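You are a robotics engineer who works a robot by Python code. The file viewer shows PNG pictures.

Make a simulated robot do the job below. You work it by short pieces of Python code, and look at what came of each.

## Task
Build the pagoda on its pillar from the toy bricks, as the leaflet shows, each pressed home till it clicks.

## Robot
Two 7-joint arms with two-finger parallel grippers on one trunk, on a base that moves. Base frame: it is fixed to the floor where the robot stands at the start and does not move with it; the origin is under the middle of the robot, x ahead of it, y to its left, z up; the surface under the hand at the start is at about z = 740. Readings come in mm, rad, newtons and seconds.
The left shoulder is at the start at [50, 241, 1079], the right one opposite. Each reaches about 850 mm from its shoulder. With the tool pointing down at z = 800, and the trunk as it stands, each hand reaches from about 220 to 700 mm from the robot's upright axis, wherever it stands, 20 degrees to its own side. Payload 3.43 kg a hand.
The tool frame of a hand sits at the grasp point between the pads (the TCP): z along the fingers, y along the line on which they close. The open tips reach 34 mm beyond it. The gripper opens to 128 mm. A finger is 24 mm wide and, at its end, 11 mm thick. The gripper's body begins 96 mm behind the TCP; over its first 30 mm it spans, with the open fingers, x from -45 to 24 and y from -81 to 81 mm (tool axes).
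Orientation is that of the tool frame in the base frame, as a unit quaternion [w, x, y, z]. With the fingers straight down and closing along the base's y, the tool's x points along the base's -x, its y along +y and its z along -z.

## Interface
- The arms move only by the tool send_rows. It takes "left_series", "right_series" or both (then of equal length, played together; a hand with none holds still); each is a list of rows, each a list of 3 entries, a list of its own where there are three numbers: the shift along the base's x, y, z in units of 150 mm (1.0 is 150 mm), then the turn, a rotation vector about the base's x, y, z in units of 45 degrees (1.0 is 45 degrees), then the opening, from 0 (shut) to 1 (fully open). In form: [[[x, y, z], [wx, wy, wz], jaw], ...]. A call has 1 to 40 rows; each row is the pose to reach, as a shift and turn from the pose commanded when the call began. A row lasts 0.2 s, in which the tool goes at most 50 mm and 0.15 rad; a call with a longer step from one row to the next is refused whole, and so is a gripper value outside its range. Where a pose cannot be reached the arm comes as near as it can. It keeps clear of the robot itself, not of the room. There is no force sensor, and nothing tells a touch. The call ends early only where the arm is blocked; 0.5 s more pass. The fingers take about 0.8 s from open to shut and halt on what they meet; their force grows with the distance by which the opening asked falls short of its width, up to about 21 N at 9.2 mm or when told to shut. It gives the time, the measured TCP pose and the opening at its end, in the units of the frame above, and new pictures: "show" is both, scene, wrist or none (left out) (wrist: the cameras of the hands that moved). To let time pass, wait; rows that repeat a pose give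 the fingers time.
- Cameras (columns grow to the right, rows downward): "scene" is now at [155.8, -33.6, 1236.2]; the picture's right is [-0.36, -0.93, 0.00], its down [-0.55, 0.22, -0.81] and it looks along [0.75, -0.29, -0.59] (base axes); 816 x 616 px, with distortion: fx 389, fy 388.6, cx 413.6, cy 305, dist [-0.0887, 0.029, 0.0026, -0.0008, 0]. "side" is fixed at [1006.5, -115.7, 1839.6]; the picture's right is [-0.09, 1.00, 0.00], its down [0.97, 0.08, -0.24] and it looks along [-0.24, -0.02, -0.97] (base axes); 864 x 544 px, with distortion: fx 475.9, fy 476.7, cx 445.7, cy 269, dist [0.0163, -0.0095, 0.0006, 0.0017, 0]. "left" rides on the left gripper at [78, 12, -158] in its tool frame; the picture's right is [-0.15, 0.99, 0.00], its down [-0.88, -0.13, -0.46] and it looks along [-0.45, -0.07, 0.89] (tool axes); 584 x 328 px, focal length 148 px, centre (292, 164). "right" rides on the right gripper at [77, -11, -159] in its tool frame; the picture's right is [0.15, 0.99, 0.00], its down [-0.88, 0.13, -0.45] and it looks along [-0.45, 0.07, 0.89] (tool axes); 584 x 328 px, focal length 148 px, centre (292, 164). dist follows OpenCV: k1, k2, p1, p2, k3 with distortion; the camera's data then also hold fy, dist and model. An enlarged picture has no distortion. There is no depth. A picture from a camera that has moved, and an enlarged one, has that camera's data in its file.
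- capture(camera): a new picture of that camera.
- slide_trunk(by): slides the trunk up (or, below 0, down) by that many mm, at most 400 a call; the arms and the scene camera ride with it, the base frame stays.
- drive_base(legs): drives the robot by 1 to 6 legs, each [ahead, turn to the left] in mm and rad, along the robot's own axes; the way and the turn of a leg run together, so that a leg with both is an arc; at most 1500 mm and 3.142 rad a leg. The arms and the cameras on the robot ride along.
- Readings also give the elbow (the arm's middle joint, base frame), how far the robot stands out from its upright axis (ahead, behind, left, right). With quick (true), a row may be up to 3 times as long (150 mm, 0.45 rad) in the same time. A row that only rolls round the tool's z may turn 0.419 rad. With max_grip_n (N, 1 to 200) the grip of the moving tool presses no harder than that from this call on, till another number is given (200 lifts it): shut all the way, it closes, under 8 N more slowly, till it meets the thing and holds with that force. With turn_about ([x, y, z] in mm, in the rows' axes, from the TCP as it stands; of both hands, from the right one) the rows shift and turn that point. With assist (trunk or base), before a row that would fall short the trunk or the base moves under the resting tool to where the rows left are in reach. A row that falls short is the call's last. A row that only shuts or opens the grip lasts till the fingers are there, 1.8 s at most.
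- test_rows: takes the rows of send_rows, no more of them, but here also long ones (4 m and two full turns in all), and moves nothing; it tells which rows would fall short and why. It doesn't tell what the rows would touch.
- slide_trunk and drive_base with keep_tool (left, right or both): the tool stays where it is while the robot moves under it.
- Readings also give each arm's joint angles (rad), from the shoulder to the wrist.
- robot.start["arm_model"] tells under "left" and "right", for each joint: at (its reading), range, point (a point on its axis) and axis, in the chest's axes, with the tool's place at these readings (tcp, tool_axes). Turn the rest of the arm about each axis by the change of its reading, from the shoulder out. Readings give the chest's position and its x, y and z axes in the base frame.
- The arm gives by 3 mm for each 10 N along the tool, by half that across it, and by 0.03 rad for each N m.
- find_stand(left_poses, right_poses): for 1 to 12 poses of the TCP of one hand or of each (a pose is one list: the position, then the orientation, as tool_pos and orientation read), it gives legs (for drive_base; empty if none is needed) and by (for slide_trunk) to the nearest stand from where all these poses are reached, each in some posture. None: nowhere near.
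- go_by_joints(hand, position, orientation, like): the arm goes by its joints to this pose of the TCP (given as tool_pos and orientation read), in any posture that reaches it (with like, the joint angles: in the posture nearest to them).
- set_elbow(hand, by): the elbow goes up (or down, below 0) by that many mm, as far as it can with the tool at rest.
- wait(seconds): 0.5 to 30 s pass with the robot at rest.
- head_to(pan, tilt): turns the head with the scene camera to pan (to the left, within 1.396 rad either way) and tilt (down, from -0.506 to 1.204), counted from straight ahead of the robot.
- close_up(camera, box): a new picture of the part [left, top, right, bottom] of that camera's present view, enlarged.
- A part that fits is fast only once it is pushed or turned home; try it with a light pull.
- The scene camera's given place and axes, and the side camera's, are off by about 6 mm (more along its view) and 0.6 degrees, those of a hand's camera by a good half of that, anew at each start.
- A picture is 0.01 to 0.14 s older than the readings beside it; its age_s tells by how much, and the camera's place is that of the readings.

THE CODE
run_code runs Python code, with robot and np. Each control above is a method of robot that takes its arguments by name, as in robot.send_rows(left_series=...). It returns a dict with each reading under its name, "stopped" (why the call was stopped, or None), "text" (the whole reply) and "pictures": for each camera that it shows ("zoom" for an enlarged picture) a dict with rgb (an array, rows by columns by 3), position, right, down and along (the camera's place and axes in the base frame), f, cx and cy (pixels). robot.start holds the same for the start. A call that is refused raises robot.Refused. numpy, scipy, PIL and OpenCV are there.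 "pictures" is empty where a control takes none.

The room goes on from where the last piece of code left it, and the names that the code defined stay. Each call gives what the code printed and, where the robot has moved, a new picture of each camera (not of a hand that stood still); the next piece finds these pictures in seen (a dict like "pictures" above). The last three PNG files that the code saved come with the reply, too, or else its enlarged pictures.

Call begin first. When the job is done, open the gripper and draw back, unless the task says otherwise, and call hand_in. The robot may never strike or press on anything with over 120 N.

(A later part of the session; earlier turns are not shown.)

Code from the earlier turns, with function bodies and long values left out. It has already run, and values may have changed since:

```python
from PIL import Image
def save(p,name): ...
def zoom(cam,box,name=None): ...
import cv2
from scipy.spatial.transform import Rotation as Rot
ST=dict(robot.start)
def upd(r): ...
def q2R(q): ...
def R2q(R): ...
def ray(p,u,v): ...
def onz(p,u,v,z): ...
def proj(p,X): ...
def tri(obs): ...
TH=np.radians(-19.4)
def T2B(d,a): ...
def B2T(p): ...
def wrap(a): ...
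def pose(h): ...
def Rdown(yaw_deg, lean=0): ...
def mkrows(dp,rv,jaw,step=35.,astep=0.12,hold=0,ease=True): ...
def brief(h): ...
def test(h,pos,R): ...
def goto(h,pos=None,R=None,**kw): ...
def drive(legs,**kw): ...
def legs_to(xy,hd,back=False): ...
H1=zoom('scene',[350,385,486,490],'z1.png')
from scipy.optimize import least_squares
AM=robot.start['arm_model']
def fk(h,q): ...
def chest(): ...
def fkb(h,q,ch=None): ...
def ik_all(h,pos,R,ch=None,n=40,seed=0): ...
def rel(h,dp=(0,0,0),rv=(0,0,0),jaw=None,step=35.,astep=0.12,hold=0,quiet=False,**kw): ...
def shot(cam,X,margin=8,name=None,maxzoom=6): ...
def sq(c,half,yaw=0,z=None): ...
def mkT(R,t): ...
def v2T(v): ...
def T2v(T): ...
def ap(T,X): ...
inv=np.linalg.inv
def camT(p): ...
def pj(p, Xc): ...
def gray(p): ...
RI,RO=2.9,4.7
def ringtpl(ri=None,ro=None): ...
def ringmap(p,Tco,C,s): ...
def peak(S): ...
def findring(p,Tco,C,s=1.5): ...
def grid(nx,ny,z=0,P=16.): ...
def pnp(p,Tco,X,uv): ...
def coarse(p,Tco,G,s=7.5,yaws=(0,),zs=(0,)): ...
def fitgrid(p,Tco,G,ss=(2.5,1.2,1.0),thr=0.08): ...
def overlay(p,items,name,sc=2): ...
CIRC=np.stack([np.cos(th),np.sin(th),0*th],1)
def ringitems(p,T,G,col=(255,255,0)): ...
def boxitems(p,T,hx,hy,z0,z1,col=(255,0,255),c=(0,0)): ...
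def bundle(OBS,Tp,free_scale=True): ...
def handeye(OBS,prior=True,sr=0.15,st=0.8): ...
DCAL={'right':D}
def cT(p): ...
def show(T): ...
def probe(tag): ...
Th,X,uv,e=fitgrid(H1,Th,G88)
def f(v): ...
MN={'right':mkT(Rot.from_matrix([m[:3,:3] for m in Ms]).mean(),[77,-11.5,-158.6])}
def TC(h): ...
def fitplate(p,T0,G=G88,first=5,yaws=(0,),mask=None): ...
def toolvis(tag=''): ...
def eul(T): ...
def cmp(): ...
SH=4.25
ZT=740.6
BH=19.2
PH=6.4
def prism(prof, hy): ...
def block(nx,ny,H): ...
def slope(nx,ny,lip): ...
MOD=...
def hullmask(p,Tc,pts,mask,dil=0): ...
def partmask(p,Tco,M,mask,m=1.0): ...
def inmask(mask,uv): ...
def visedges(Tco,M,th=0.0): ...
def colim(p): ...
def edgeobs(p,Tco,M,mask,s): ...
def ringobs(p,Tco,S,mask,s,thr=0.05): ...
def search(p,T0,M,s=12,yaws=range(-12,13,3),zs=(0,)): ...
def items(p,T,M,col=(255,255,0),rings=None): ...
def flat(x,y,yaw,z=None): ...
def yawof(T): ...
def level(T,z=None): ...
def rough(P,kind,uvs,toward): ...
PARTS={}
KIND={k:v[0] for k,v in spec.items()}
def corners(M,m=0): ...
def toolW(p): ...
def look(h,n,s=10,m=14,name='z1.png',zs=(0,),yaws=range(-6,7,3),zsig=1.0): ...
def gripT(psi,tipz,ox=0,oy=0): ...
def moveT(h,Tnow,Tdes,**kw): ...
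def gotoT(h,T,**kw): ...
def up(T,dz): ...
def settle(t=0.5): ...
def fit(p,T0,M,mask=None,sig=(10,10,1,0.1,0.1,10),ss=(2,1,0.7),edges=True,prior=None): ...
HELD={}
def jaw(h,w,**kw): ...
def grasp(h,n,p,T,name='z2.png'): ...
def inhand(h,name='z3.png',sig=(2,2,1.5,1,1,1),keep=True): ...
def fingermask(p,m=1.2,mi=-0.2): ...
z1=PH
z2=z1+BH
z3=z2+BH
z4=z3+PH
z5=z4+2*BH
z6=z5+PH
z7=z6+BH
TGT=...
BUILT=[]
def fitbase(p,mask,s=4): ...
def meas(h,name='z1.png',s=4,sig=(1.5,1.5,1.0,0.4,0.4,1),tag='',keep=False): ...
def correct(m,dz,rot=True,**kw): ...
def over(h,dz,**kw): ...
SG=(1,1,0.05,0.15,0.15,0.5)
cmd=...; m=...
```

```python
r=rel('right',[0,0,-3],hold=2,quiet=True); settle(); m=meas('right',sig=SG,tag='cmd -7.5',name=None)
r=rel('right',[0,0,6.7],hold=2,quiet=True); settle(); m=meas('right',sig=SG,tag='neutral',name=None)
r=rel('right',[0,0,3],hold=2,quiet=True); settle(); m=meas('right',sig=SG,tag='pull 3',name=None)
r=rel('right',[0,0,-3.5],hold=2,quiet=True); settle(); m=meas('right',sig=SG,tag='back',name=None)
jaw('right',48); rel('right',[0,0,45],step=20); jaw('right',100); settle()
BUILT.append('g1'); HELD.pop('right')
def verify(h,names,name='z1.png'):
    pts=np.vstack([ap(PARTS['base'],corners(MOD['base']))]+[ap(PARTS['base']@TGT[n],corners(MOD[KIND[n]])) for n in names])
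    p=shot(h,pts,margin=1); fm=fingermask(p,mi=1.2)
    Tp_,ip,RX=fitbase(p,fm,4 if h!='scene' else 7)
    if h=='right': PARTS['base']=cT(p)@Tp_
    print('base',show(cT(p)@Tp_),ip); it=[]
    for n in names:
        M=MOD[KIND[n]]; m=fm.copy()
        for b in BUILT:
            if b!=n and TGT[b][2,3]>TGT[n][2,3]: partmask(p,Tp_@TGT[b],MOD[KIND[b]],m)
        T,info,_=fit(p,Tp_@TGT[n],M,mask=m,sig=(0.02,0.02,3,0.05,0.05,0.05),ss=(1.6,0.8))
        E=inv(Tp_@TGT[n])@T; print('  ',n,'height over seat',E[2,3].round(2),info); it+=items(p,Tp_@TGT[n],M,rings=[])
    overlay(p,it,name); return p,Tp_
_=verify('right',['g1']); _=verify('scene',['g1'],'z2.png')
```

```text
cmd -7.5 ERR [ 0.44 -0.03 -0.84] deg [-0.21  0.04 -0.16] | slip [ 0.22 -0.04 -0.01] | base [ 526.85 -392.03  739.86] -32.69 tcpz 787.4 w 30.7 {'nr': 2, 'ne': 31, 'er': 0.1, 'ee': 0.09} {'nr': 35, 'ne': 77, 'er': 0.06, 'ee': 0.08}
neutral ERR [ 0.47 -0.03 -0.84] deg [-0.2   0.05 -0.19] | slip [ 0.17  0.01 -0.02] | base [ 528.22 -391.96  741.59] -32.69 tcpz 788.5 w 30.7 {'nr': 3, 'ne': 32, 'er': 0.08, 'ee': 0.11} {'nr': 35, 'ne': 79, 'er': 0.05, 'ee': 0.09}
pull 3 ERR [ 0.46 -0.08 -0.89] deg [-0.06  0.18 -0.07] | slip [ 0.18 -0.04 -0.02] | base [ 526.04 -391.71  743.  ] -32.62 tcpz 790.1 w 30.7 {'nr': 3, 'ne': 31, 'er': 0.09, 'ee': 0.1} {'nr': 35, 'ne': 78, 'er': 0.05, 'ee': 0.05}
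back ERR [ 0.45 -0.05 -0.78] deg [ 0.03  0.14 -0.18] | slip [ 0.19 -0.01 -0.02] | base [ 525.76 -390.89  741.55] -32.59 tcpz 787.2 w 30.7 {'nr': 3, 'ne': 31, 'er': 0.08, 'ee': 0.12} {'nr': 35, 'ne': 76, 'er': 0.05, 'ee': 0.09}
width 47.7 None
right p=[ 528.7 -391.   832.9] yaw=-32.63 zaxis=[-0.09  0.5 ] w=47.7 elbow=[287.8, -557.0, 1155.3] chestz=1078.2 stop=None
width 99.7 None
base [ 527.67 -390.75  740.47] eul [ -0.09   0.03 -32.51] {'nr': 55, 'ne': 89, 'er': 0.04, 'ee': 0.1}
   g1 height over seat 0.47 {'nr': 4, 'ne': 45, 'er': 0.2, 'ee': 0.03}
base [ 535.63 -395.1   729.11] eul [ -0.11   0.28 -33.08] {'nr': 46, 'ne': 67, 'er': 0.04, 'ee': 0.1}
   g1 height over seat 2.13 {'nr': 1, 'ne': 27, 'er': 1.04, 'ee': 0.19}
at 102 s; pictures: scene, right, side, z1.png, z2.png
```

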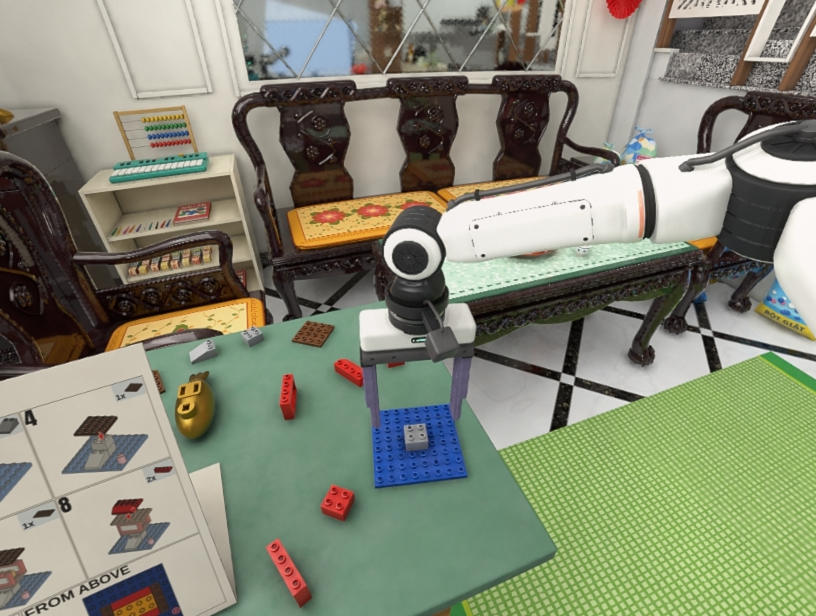

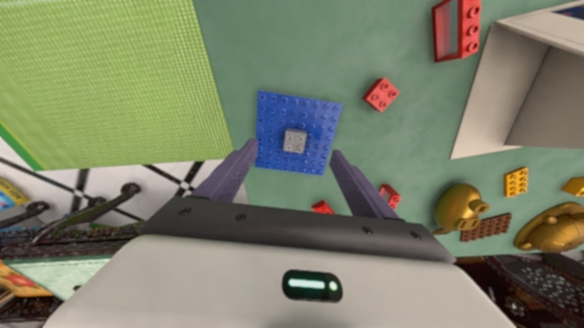

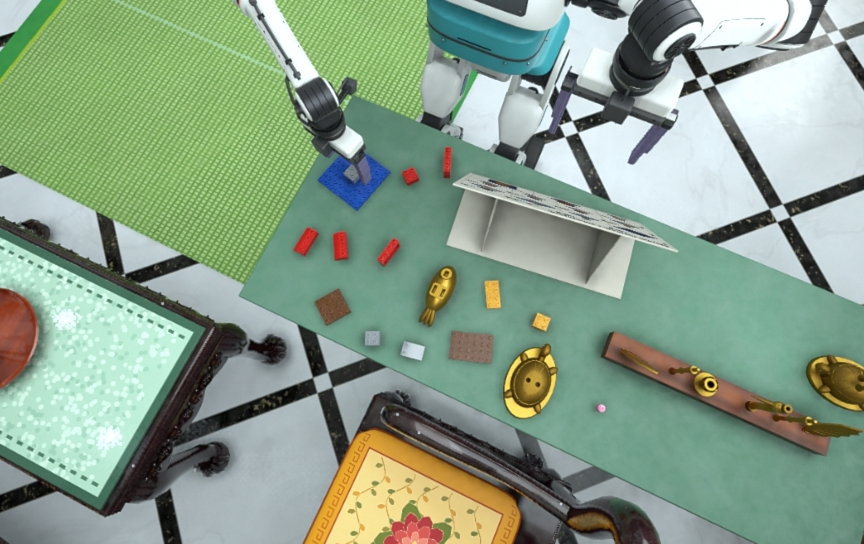

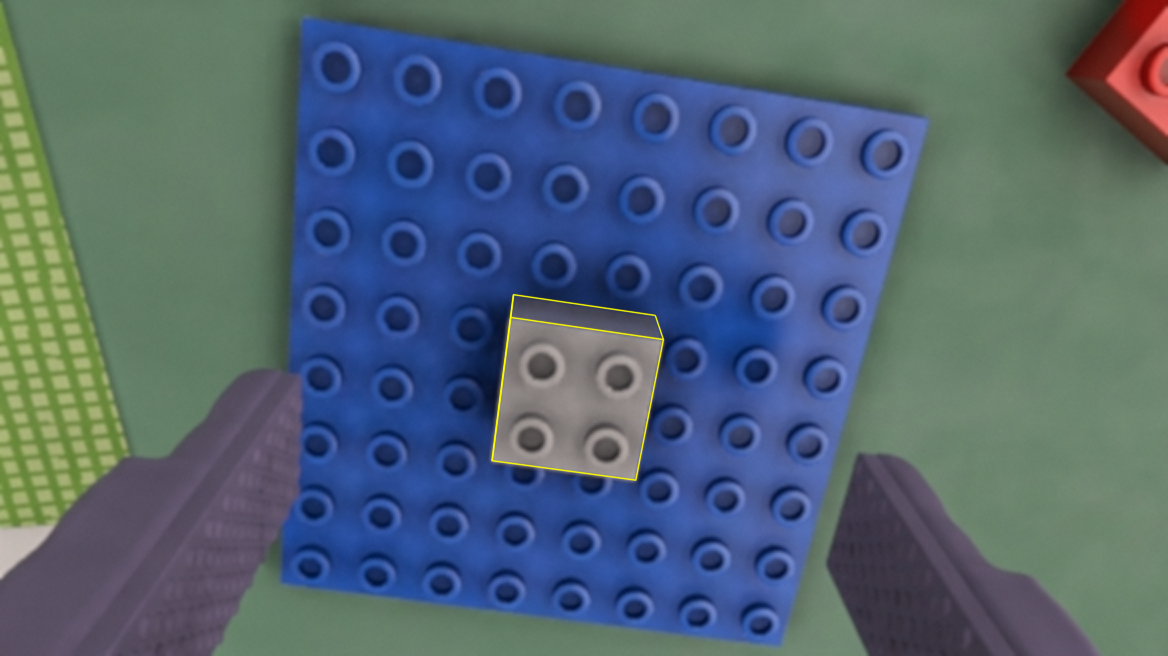

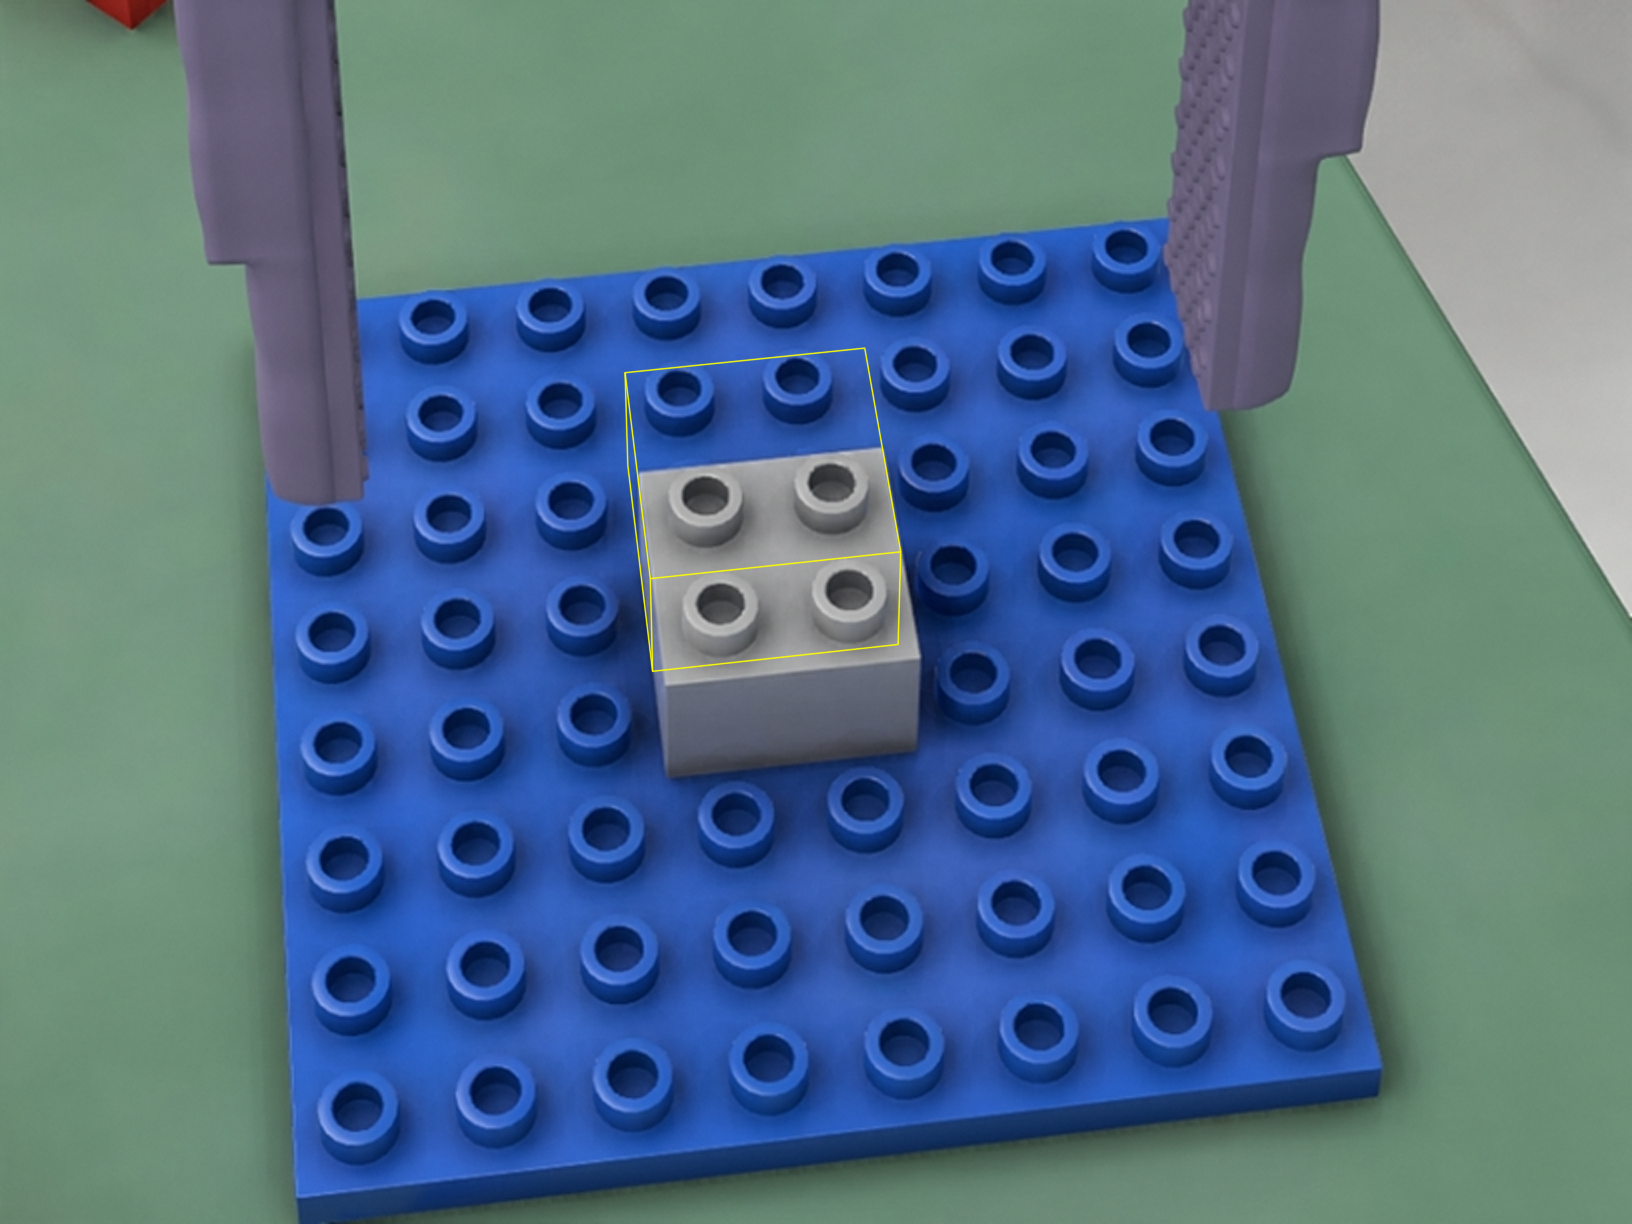

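```python
Tsc=Th@v2T([0,0,-(PH+SH),0,0,0])
Dsc=inv(camT(H1))@flat(527.5,-392.4,-32.7)@inv(Tsc); DCAL['scene']=Dsc; print(T2v(Dsc)[:3],np.degrees(T2v(Dsc)[3:]))
_=verify('scene',['g1'],None)
def stand_ch(d,a,hd,z):
    xy=T2B(d,a); return np.array([xy[0],xy[1],z]),Rot.from_euler('z',TH+np.radians(hd)).as_matrix()
def iknear(h,pos,R,ch,q0,w=0.3):
    rg=np.array(AM[h]['range']); Rm=R.as_matrix(); q0=np.array(q0)
    def f(q):
        p,M,_=fkb(h,q,ch); return np.r_[(p-pos)/2,Rot.from_matrix(M@Rm.T).as_rotvec()*100,(q-q0)[:6]*w]
    o=least_squares(f,np.clip(q0,rg[:,0]+.01,rg[:,1]-.01),bounds=(rg[:,0],rg[:,1]),max_nfev=100)
    p,M,pts=fkb(h,o.x,ch); return o.x,np.linalg.norm(p-pos),pts
QR=ST['right_joint angles']; print(QR)
for st,lst in [((-250,400,45,1079),[('g2',5,782),('gs',-97,782),('gs',83,782),('br44',34,775),('base',-32.7,810),('base',-32.7,930),('win1',-87,800),('win2',60,800),('sl1',68,782),('sl2',-78,782)]),
               ((-250,640,45,1160),[('br46',0,775),('y24',-81,775),('y24',9,775),('y22',-19,782),('y24',-81,1080)]),
               ((-250,900,45,1160),[('pink',-19,782),('pink',-19,1080)])]:
    ch=stand_ch(*st)
    for n,yaw,z in lst:
        q,e,pts=iknear('right',np.r_[PARTS[n][:2,3],z],Rdown(yaw),ch,QR)
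        print(st,n,yaw,z,'q',q,'err',round(e,1),'elbow',B2T(pts[3]).round(),pts[3][2].round())
```

```text
[ 5.78 -8.4  -3.29] [ 0.44 -0.61 -0.17]
base [ 526.75 -390.56  740.49] eul [ -0.02  -0.01 -32.52] {'nr': 54, 'ne': 158, 'er': 0.05, 'ee': 0.04}
   g1 height over seat 0.57 {'nr': 4, 'ne': 43, 'er': 0.1, 'ee': 0.06}
[1.883, 0.579, -2.035, 1.665, 1.822, -1.264, 1.227]
(-250, 400, 45, 1079) g2 5 782 q [ 1.62  0.95 -2.07  0.6   1.97 -1.34 -0.05] err 0.0 elbow [265. 232.] 1078.0
(-250, 400, 45, 1079) gs -97 782 q [ 1.59  0.76 -2.03  0.54  1.97 -1.36  1.87] err 0.0 elbow [266. 289.] 1074.0
(-250, 400, 45, 1079) gs 83 782 q [ 1.59  0.76 -2.03  0.54  1.97 -1.36 -1.27] err 0.0 elbow [266. 289.] 1074.0
(-250, 400, 45, 1079) br44 34 775 q [ 1.76  1.29 -2.17  0.88  1.88 -1.29 -0.61] err 0.0 elbow [236. 131.] 1088.0
(-250, 400, 45, 1079) base -32.7 810 q [ 1.54  2.45 -1.69  2.25  1.5  -1.45  0.82] err 0.0 elbow [-54. -46.] 1084.0
(-250, 400, 45, 1079) base -32.7 930 q [ 1.8   2.37 -1.31  2.21  1.69 -2.01  0.87] err 0.0 elbow [-25. -42.] 1037.0
(-250, 400, 45, 1079) win1 -87 800 q [ 1.91  1.72 -2.16  2.51  1.54 -1.52  2.77] err 36.8 elbow [156.  28.] 1058.0
(-250, 400, 45, 1079) win2 60 800 q [ 1.85  1.69 -1.96  1.87  1.51 -1.47 -0.41] err 0.0 elbow [165.  35.] 1067.0
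(-250, 400, 45, 1079) sl1 68 782 q [ 1.72  1.88 -1.85  1.41  1.55 -1.42 -1.2 ] err 0.0 elbow [116.  -1.] 1062.0
(-250, 400, 45, 1079) sl2 -78 782 q [ 1.74  1.85 -1.88  1.65  1.51 -1.43  1.62] err 0.0 elbow [124.   4.] 1061.0
(-250, 640, 45, 1160) br46 0 775 q [ 1.63  1.2  -2.21  1.14  1.86 -1.05  0.3 ] err 0.0 elbow [246. 394.] 1155.0
(-250, 640, 45, 1160) y24 -81 775 q [ 1.72  1.53 -2.22  1.8   1.45 -1.09  2.16] err 0.0 elbow [196. 308.] 1153.0
(-250, 640, 45, 1160) y24 9 775 q [ 1.72  1.53 -2.22  1.8   1.45 -1.09  0.59] err 0.0 elbow [196. 308.] 1153.0
(-250, 640, 45, 1160) y22 -19 782 q [ 1.73  1.11 -2.25  1.62  1.62 -1.03  1.25] err 0.0 elbow [254. 419.] 1172.0
(-250, 640, 45, 1160) y24 -81 1080 q [ 2.78  1.51 -2.32  1.79  1.74 -2.01  2.15] err 0.0 elbow [191. 304.] 1186.0
(-250, 900, 45, 1160) pink -19 782 q [ 1.61  1.09 -2.18  1.08  1.88 -1.08  0.69] err 0.0 elbow [257. 689.] 1155.0
(-250, 900, 45, 1160) pink -19 1080 q [ 2.23  1.08 -2.09  1.05  1.79 -1.78  0.69] err 0.0 elbow [238. 671.] 1250.0
at 102 s; pictures: 265_zoom.png
```

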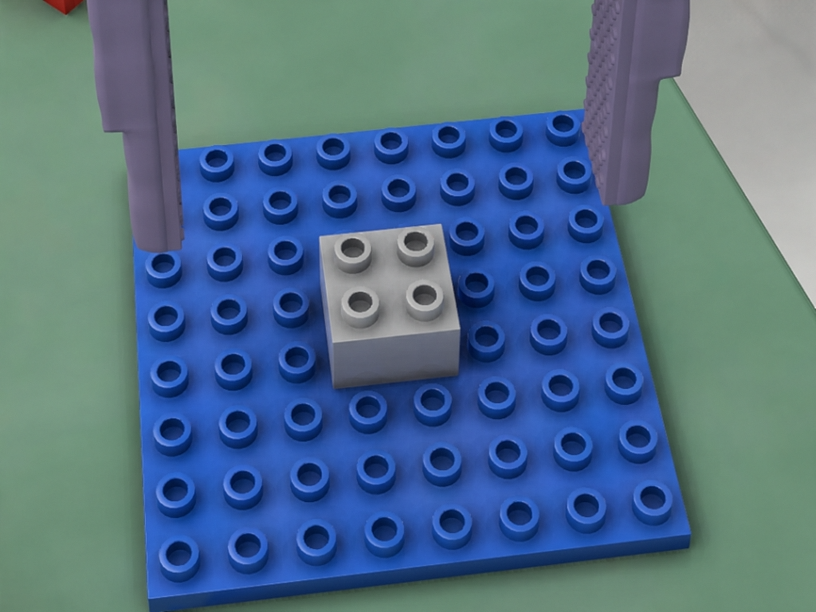

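```python
p,Tp_=_
def edgez(p,T,M,mask=None,s=1.2):
    mask=np.zeros(p['rgb'].shape[:2],np.uint8) if mask is None else mask
    for e in M['E']:
        M1=dict(M,E=[e]); eo=edgeobs(p,T,M1,mask,s)
        if len(eo)<4 or abs(e[0][2]-e[1][2])>0.1: continue
        dz=[]
        for X,u,nr in eo:
            u0=pj(p,ap(T,X)); k=(pj(p,ap(T,X+[0,0,1.]))-u0)@nr; dz.append(((u-u0)@nr/k,k))
        dz=np.array(dz)
        if abs(dz[0,1])>0.25*p['f']/T[2,3]: print('   edge',(e[0]+e[1])/2,'dz',np.median(dz[:,0]).round(2),'n',len(eo))
print('base'); edgez(p,Tp_,MOD['base']); print('g1'); edgez(p,Tp_@TGT['g1'],MOD['b22'])
for nm,T,S in (('base',Tp_,MOD['base']['S'][[9,14,17,22,41,46]]),('g1',Tp_@TGT['g1'],MOD['b22']['S'])):
    for C in S:
        o=findring(p,T,C,1.5)
        if o: print(nm,C,o[0]-pj(p,ap(T,C)),'px per mm z',pj(p,ap(T,C+[0,0,1.]))-pj(p,ap(T,C)))
im=np.asarray(p['rgb'])[200:420,290:500]; Image.fromarray(cv2.resize(im,None,fx=4,fy=4,interpolation=cv2.INTER_CUBIC)).save('z1.png')
```

```text
base
   edge [-63.8   0.    0. ] dz 0.42 n 45
   edge [63.8  0.   6.4] dz 0.05 n 19
   edge [-63.8   0.    6.4] dz 0.04 n 49
g1
   edge [-15.8   0.    0. ] dz 0.79 n 11
   edge [15.8  0.  19.2] dz 0.33 n 4
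   edge [-15.8   0.   19.2] dz 0.61 n 11
base [-40.   -40.    10.65] [0.06 0.29] px per mm z [ 0.2  -2.39]
base [-40.    40.    10.65] [-0.04  0.29] px per mm z [-0.16 -2.38]
base [-24.   -40.    10.65] [0.   0.26] px per mm z [ 0.18 -2.4 ]
base [-24.    40.    10.65] [-0.04  0.2 ] px per mm z [-0.16 -2.39]
base [ 24.   -40.    10.65] [0.06 0.01] px per mm z [ 0.13 -2.4 ]
base [24.   40.   10.65] [-0.03 -0.01] px per mm z [-0.17 -2.4 ]
g1 [-8.   -8.   23.45] [ 0.4 -1.2] px per mm z [ 0.03 -2.5 ]
g1 [-8.    8.   23.45] [ 0.45 -1.34] px per mm z [-0.03 -2.5 ]
g1 [ 8.   -8.   23.45] [ 0.37 -0.97] px per mm z [ 0.02 -2.49]
g1 [ 8.    8.   23.45] [ 0.34 -1.11] px per mm z [-0.04 -2.49]
at 102 s; pictures: z1.png
```

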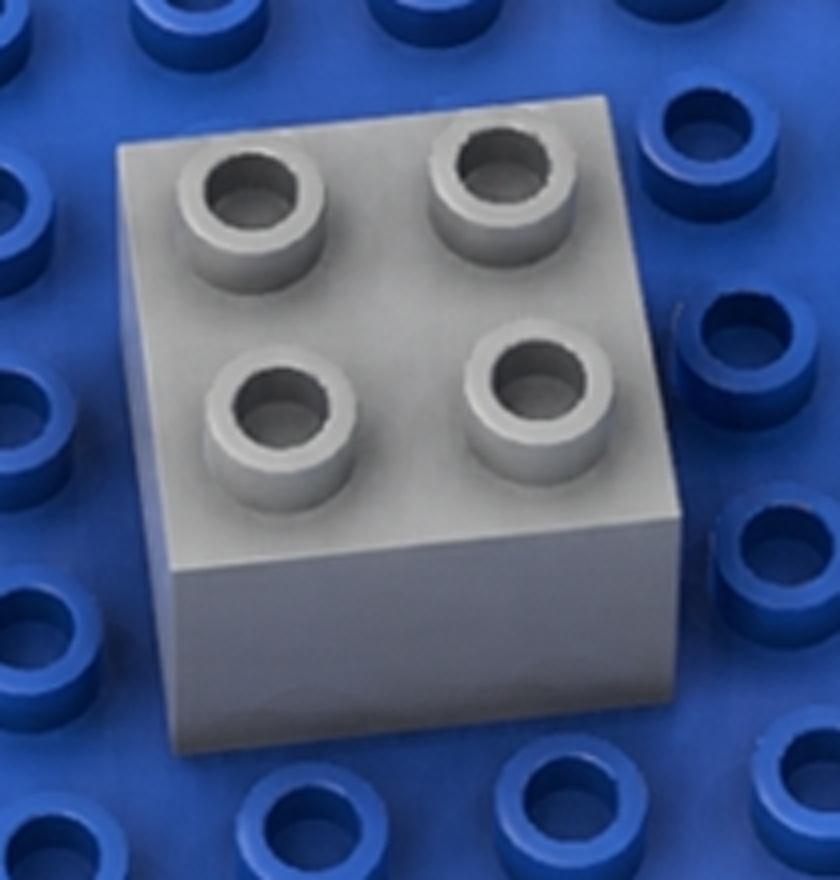

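```python
jaw('right',4); settle()
p=shot('right',ap(PARTS['base'],corners(MOD['base'])),margin=1); Tp_,ip,RX=fitbase(p,fingermask(p,mi=1.2)); Wp=cT(p)@Tp_
moveT('right',toolW(p),Wp@TGT['g1']@gripT(0,BH+4.5+3),hold=2,step=15); settle()
def toolinbase(h='right'):
    p=shot(h,ap(PARTS['base'],corners(MOD['base'])),margin=1); Tp_,ip,RX=fitbase(p,fingermask(p,mi=1.2)); return inv(Tp_)@inv(TC(h)),p,Tp_
t,_,_=toolinbase(); print(show(t))
for i in range(4):
    r=rel('right',[0,0,-4],hold=2,quiet=True); settle(); t,_,_=toolinbase(); print(-4*(i+1),show(t))
    if r['stopped']: break
rel('right',[0,0,70],step=15); jaw('right',100); settle()
_=verify('scene',['g1'],'z1.png')
```

```text
width 4.7 None
right p=[ 529.3 -389.9  807. ] yaw=-32.63 zaxis=[-0.44  0.13] w=4.7 elbow=[298.2, -551.2, 1145.1] chestz=1077.3 stop=None
[-0.02  1.35 66.85] eul [-179.96   -0.41  179.95]
-4 [-0.9   1.35 63.42] eul [-179.99   -0.37  179.95]
-8 [-1.2   1.29 63.3 ] eul [179.93  -0.07 179.96]
-12 [-1.12  1.3  63.28] eul [179.94  -0.19 179.96]
-16 [-1.18  1.31 63.24] eul [179.96  -0.07 179.96]
right p=[ 527.6 -389.4  862. ] yaw=-32.52 zaxis=[-0.22  0.06] w=4.7 elbow=[284.9, -551.9, 1168.5] chestz=1076.6 stop=None
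width 100.0 None
base [ 526.85 -391.55  740.65] eul [ -0.03   0.03 -32.59] {'nr': 55, 'ne': 166, 'er': 0.05, 'ee': 0.04}
   g1 height over seat 0.16 {'nr': 4, 'ne': 42, 'er': 0.07, 'ee': 0.04}
at 113 s; pictures: scene, right, side, z1.png
```

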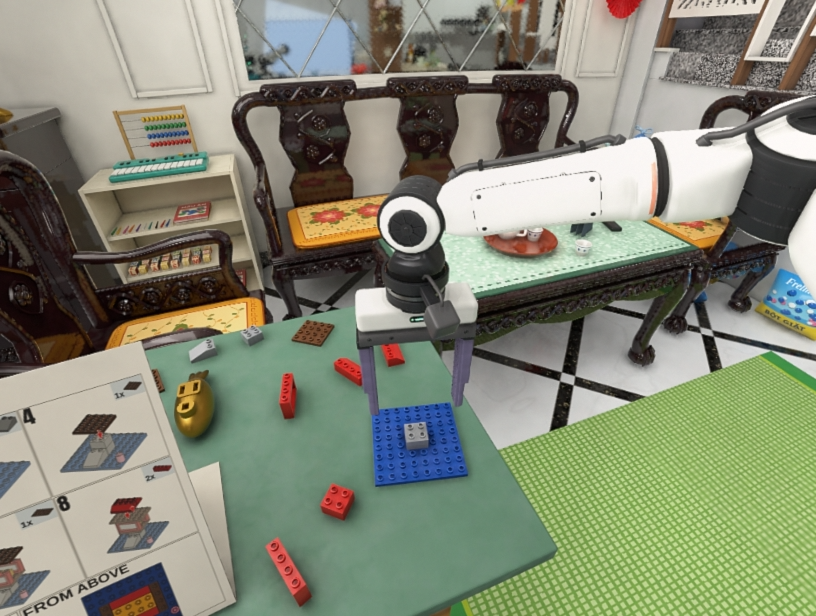

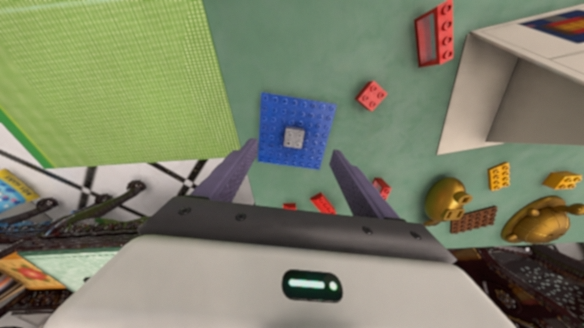

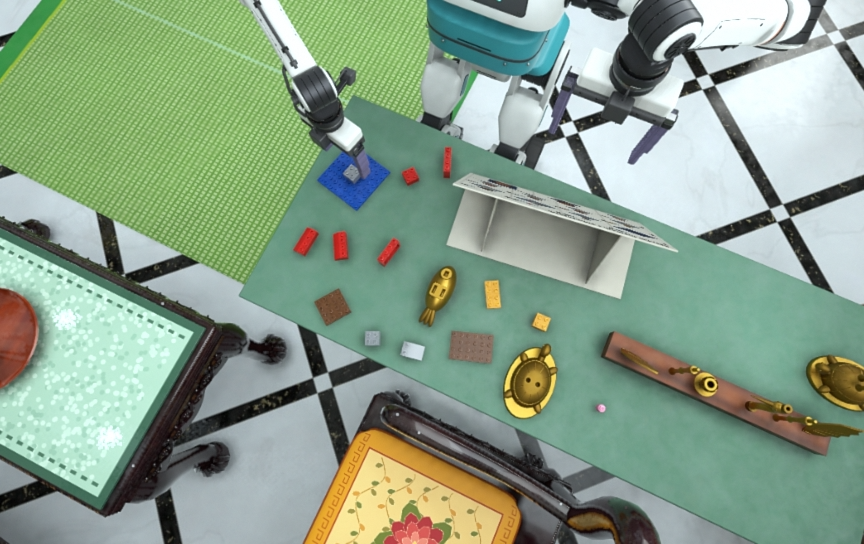

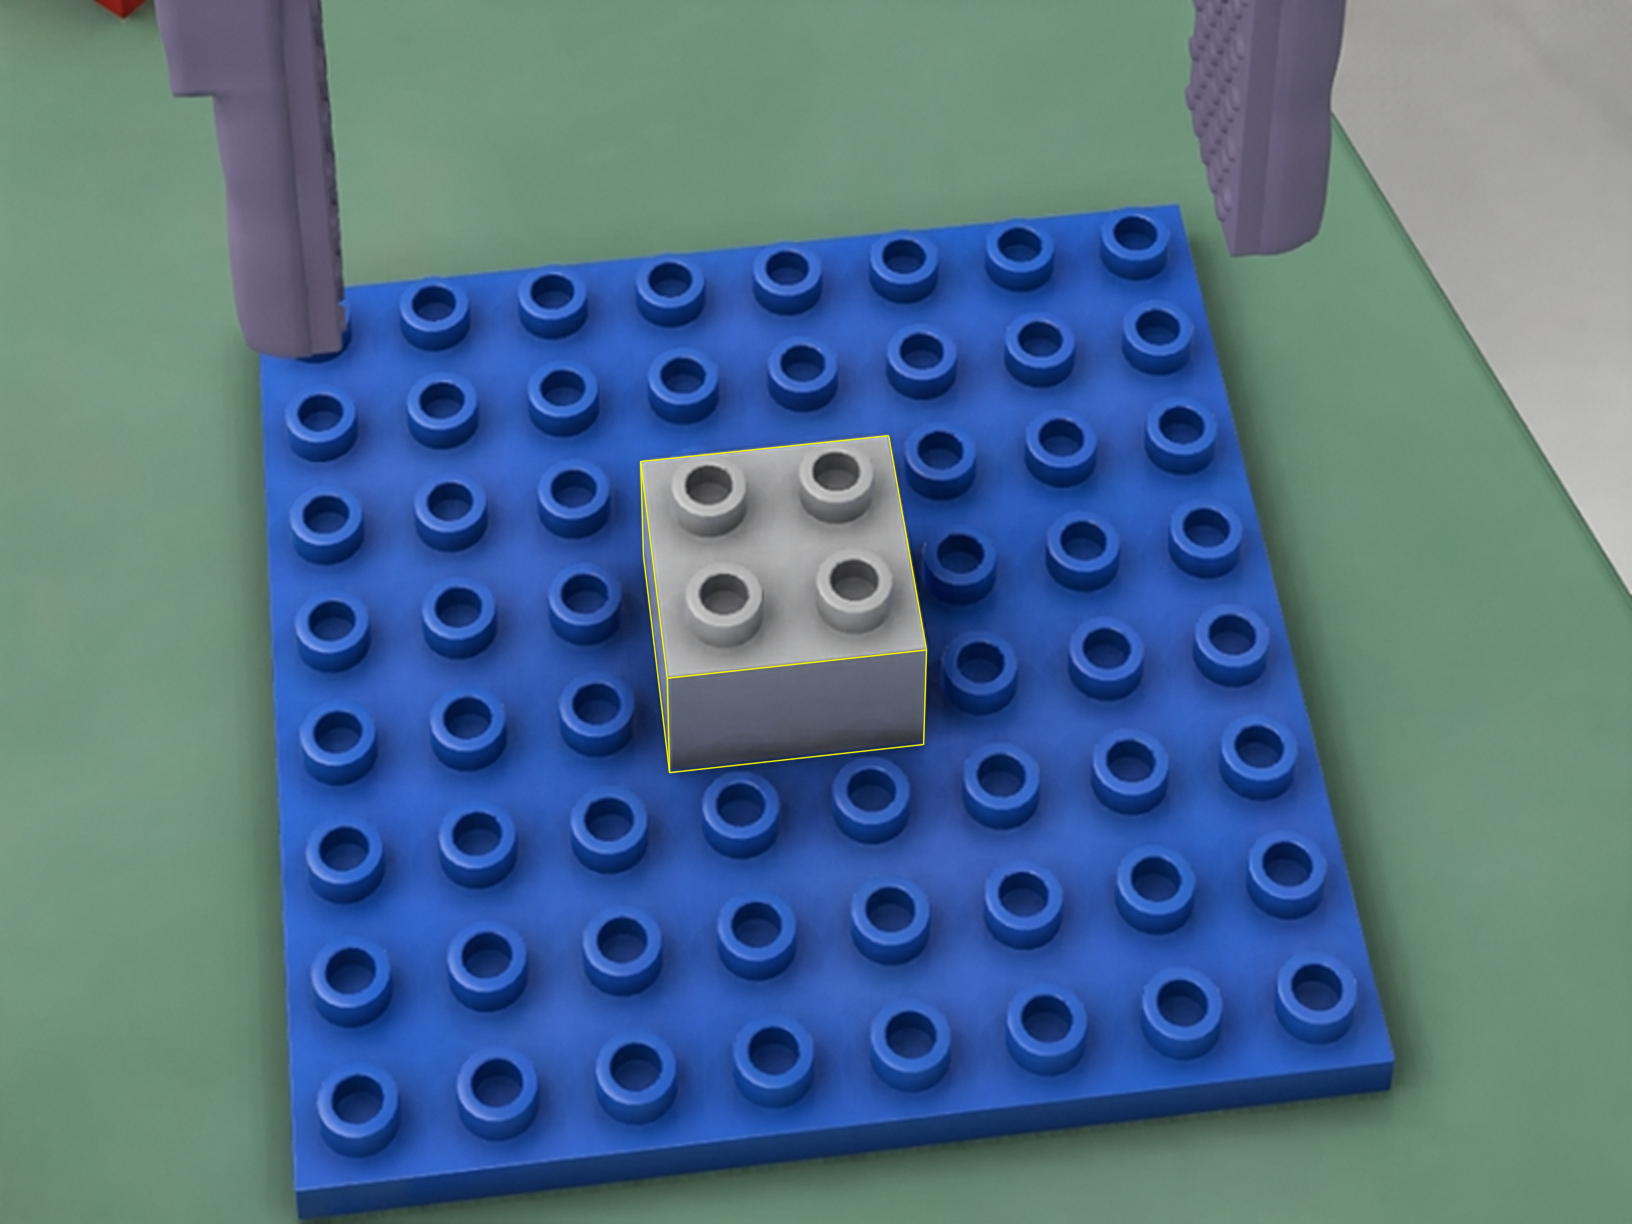

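```python
_=verify('right',['g1'],None)
rel('right',[0,0,-35],hold=2); settle()
_=verify('right',['g1'],None)
_=verify('scene',['g1'],None)
upd(robot.head_to(pan=-0.3,tilt=0.9))
_=verify('scene',['g1'],'z1.png')
```

```text
base [ 527.67 -392.01  740.72] eul [ -0.06   0.08 -32.7 ] {'nr': 58, 'ne': 99, 'er': 0.04, 'ee': 0.08}
   g1 height over seat 0.18 {'nr': 4, 'ne': 46, 'er': 0.09, 'ee': 0.09}
right p=[ 528.2 -389.7  825.5] yaw=-32.52 zaxis=[-0.33  0.1 ] w=100.0 elbow=[292.8, -553.7, 1148.3] chestz=1076.6 stop=None
base [ 527.31 -391.74  740.65] eul [ -0.1    0.06 -32.5 ] {'nr': 55, 'ne': 74, 'er': 0.05, 'ee': 0.11}
   g1 height over seat 0.19 {'nr': 4, 'ne': 45, 'er': 0.07, 'ee': 0.09}
base [ 526.97 -391.61  740.49] eul [ -0.02  -0.02 -32.58] {'nr': 53, 'ne': 160, 'er': 0.05, 'ee': 0.04}
   g1 height over seat 0.2 {'nr': 4, 'ne': 42, 'er': 0.06, 'ee': 0.02}
base [ 527.2  -391.03  740.64] eul [  0.03   0.01 -32.6 ] {'nr': 54, 'ne': 163, 'er': 0.05, 'ee': 0.04}
   g1 height over seat 0.14 {'nr': 4, 'ne': 43, 'er': 0.04, 'ee': 0.03}
at 116 s; pictures: scene, right, side, z1.png
```

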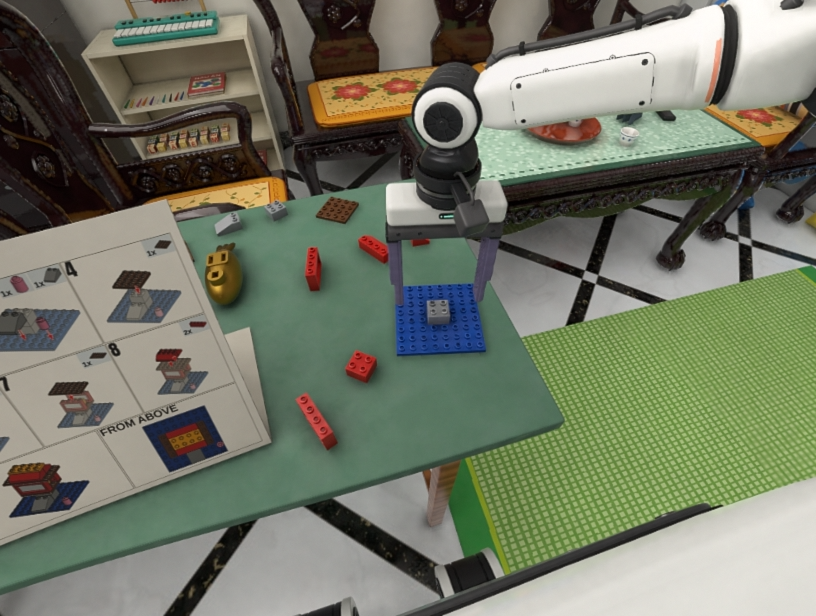

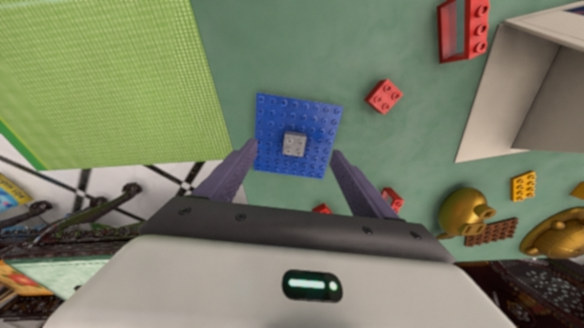

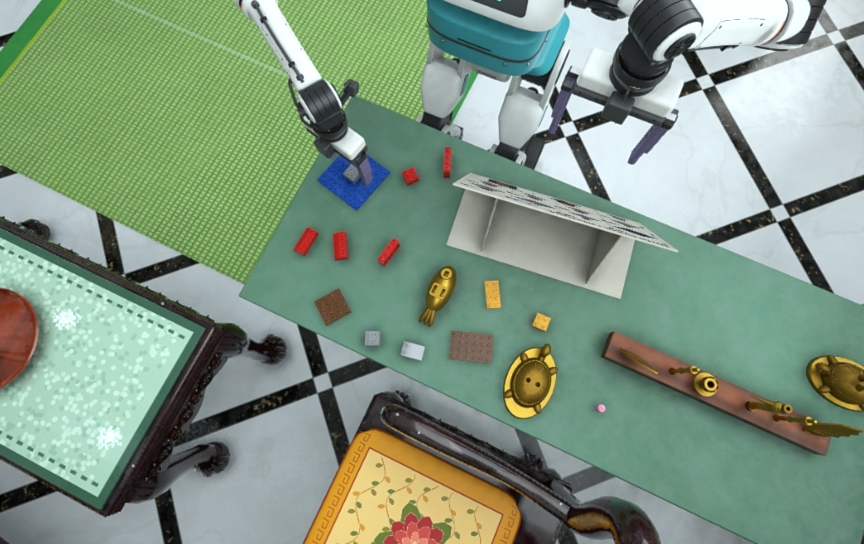

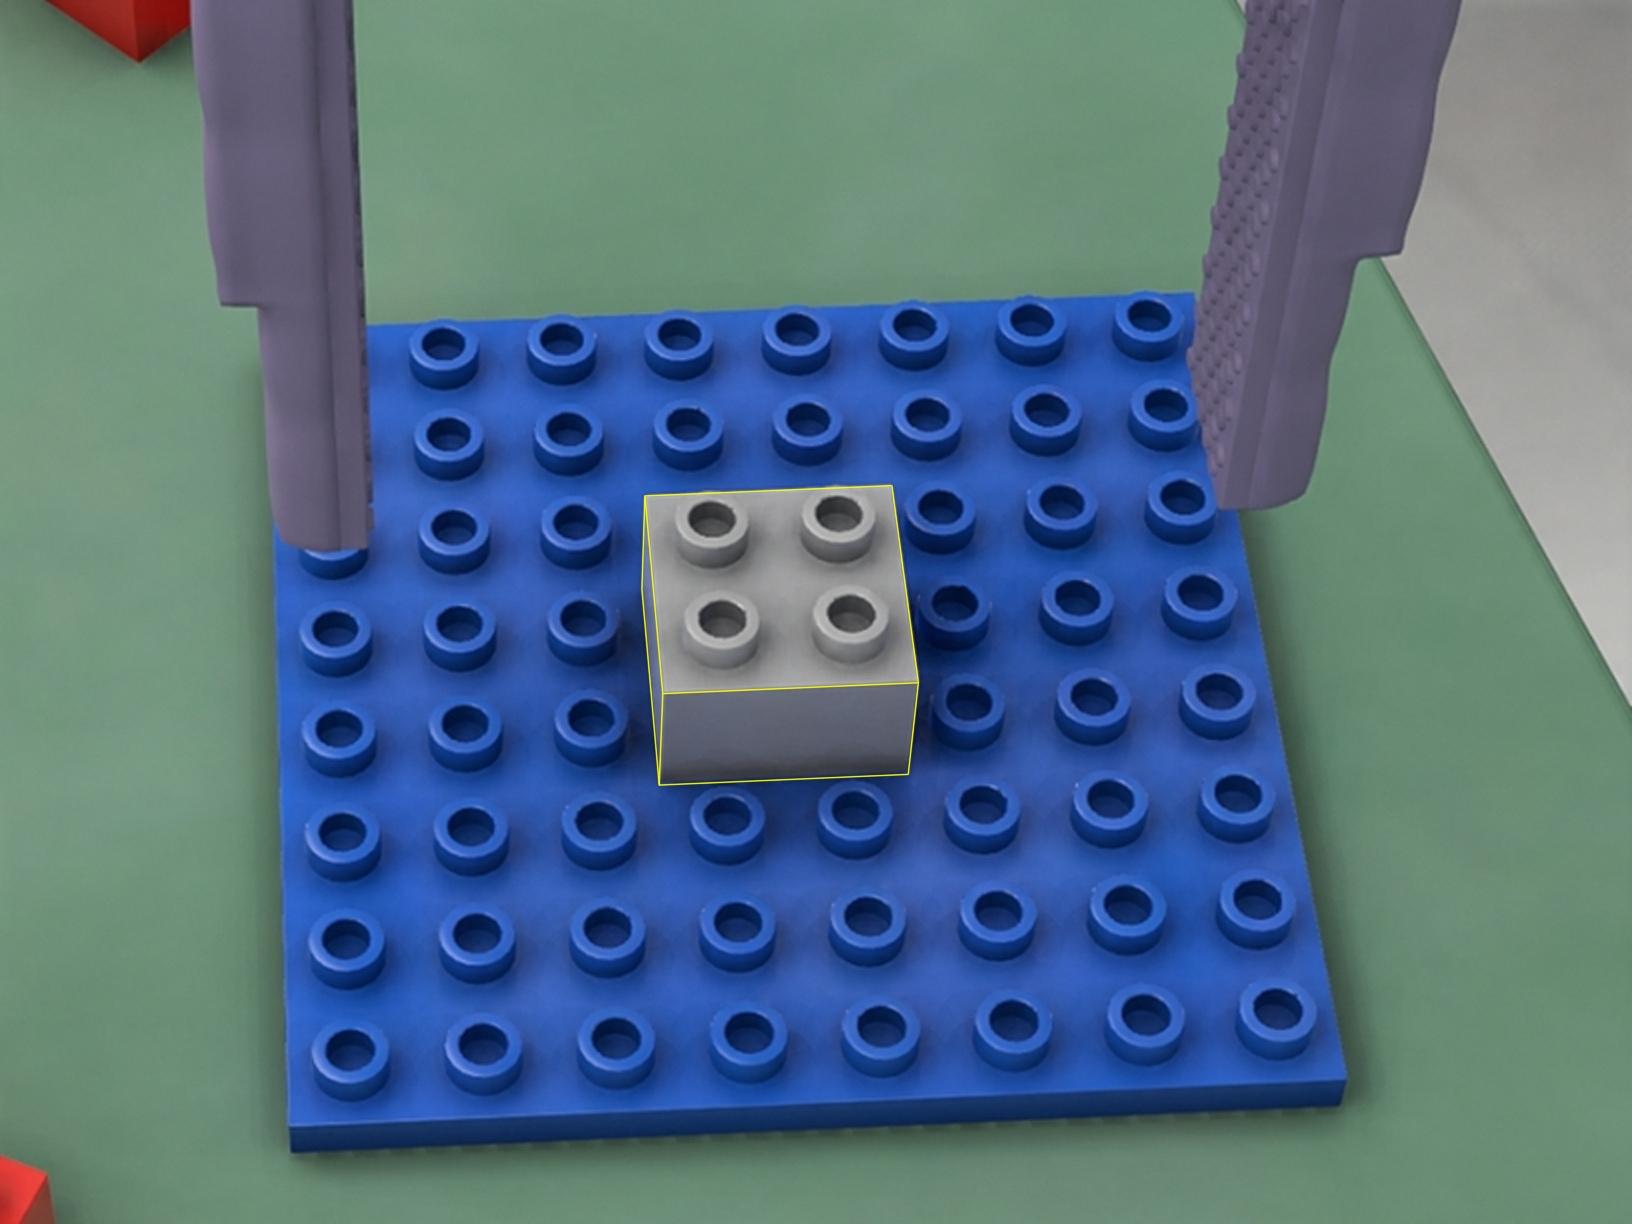

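```python
rel('right',[0,0,120])
r=upd(robot.slide_trunk(by=80)); print(r['stopped'],ST['chest position'],ST['trunk travel left (down, up)'])
goto('right',np.r_[T2B(190,80),1085])
print(ST['right_joint angles'],ST['left_tool_pos'])
r=drive([[0,np.radians(45)]]); print(r['text'])
r=upd(robot.head_to(pan=1.0,tilt=0.6))
ps=zoom('side',[340,0,660,202],'z1.png')
```

```text
right p=[ 528.9 -390.   945.2] yaw=-32.52 zaxis=[-0.33  0.1 ] w=100.0 elbow=[273.8, -549.6, 1201.9] chestz=1077.7 stop=None
None [125.7, -80.4, 1158.5] [-330.0, 71.0]
right p=[ 507.4 -406.3 1086.7] yaw=-32.52 zaxis=[-0.22  0.06] w=100.0 elbow=[247.4, -554.2, 1301.1] chestz=1158.5 stop=None
[2.171, 0.635, -1.89, 1.607, 2.049, -1.616, 1.147] [589.0, 88.4, 1211.0]
base [125.4, -83.7, 0.45] table coords [-276.06  258.27] hd rel 45.2 None 122.9
clock: 122.9
left_tool_pos: [334.7, 363.7, 1210.6]
left_orientation: [-0.001, -0.222, 0.975, 0.0]
left_width: 127.9
left_joint angles: [2.532, 0.932, -1.913, 1.639, -0.972, 1.976, -2.407]
left_elbow: [71.9, 423.6, 1319.3]
right_tool_pos: [626.8, -46.8, 1085.8]
right_orientation: [-0.002, -0.102, 0.995, -0.001]
right_width: 100.0
right_joint angles: [2.169, 0.637, -1.888, 1.607, 2.047, -1.618, 1.147]
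right_elbow: [544.9, -332.2, 1301.5]
trunk travel left (down, up): [-330.0, 71.0]
robot x, y, heading: [125.4, -83.7, 0.45]
stands out: [516.0, 280.0, 548.0, 480.0]
chest position: [125.5, -80.1, 1158.5]
chest axes: [[0.9017, 0.4325, 0.0], [-0.4325, 0.9017, -0.0002], [-0.0001, 0.0002, 1.0]]
head pan, tilt: [-0.3, 0.901]
at 125 s; pictures: scene, right, left, side, z1.png
```

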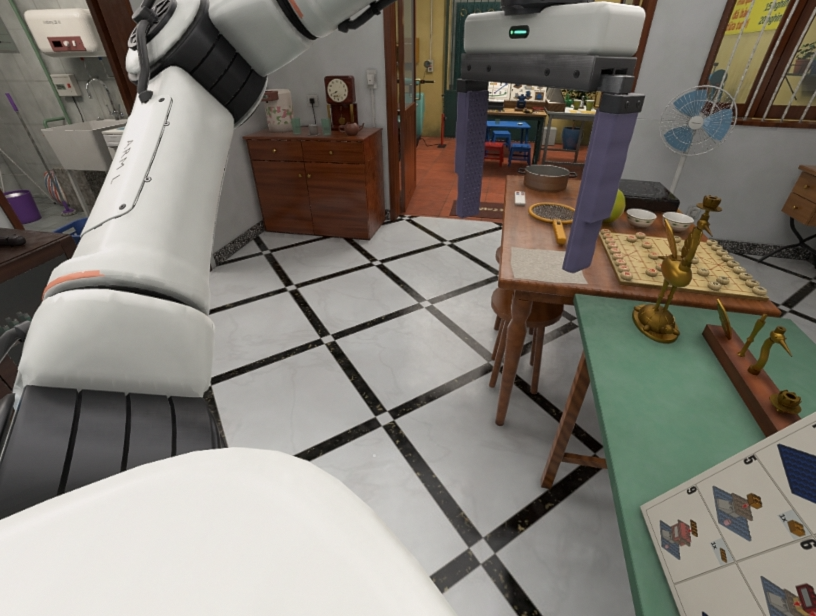

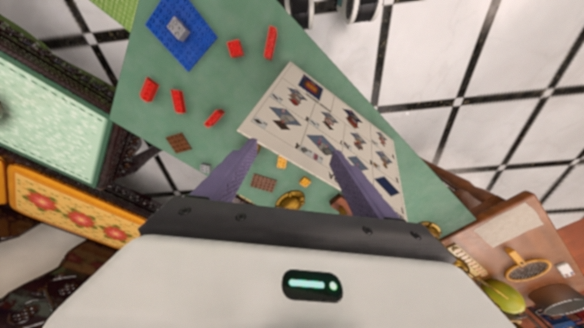

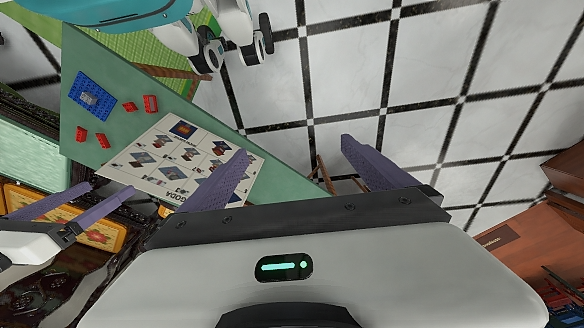

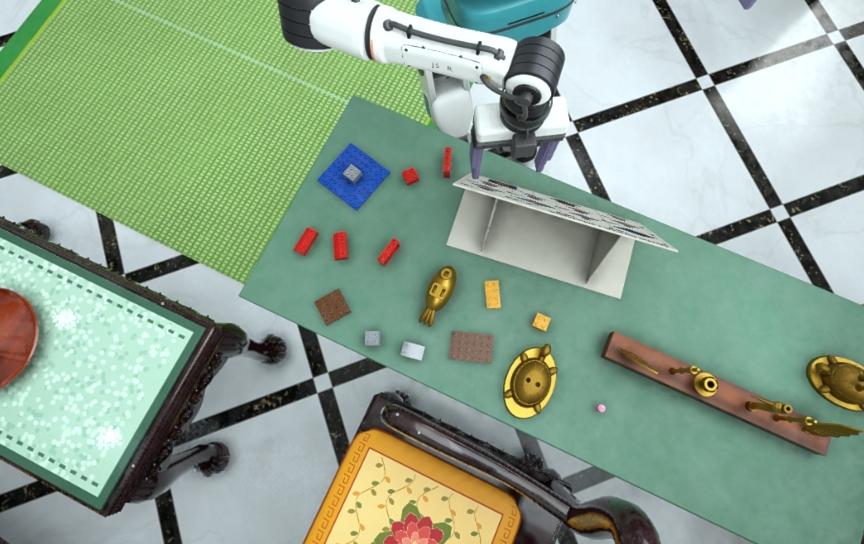

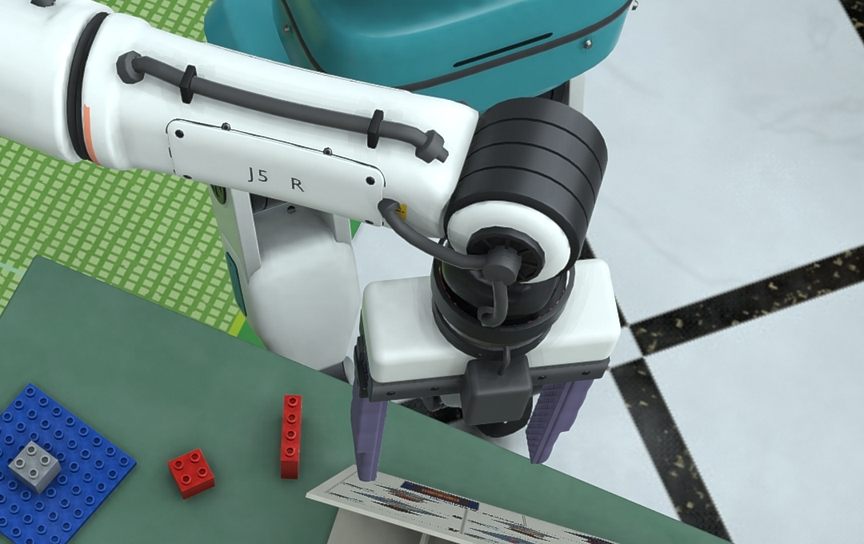

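```python
r=upd(robot.head_to(pan=-0.8,tilt=0.7))
goto('right',np.r_[T2B(90,260),1060],Rdown(-19.4,-20)); settle()
p=robot.capture(camera='right')['pictures']['right']; p['cam']='right'; print(B2T(p['position']),p['position'])
z=shot('right',[np.r_[T2B(d,a),720] for d in(-300,60) for a in(0,520)],margin=2)
T=inv(cT(z)); its=[]
for d in (0,-25,-50,-75,-100):
    its.append((pj(z,ap(T,[np.r_[T2B(d,a),725] for a in(0,520)])),(255,255,0) if d else (255,0,0),False))
_=overlay(z,its,'z1.png')
```

```text
right p=[ 468.9 -206.6 1060.2] yaw=-19.46 zaxis=[-18.29   6.81] w=100.0 elbow=[465.5, -517.9, 1215.7] chestz=1156.0 stop=None
[ 69.06 244.63] [ 446.4 -211.2 1234.8]
at 129 s; pictures: scene, right, side, z1.png
```

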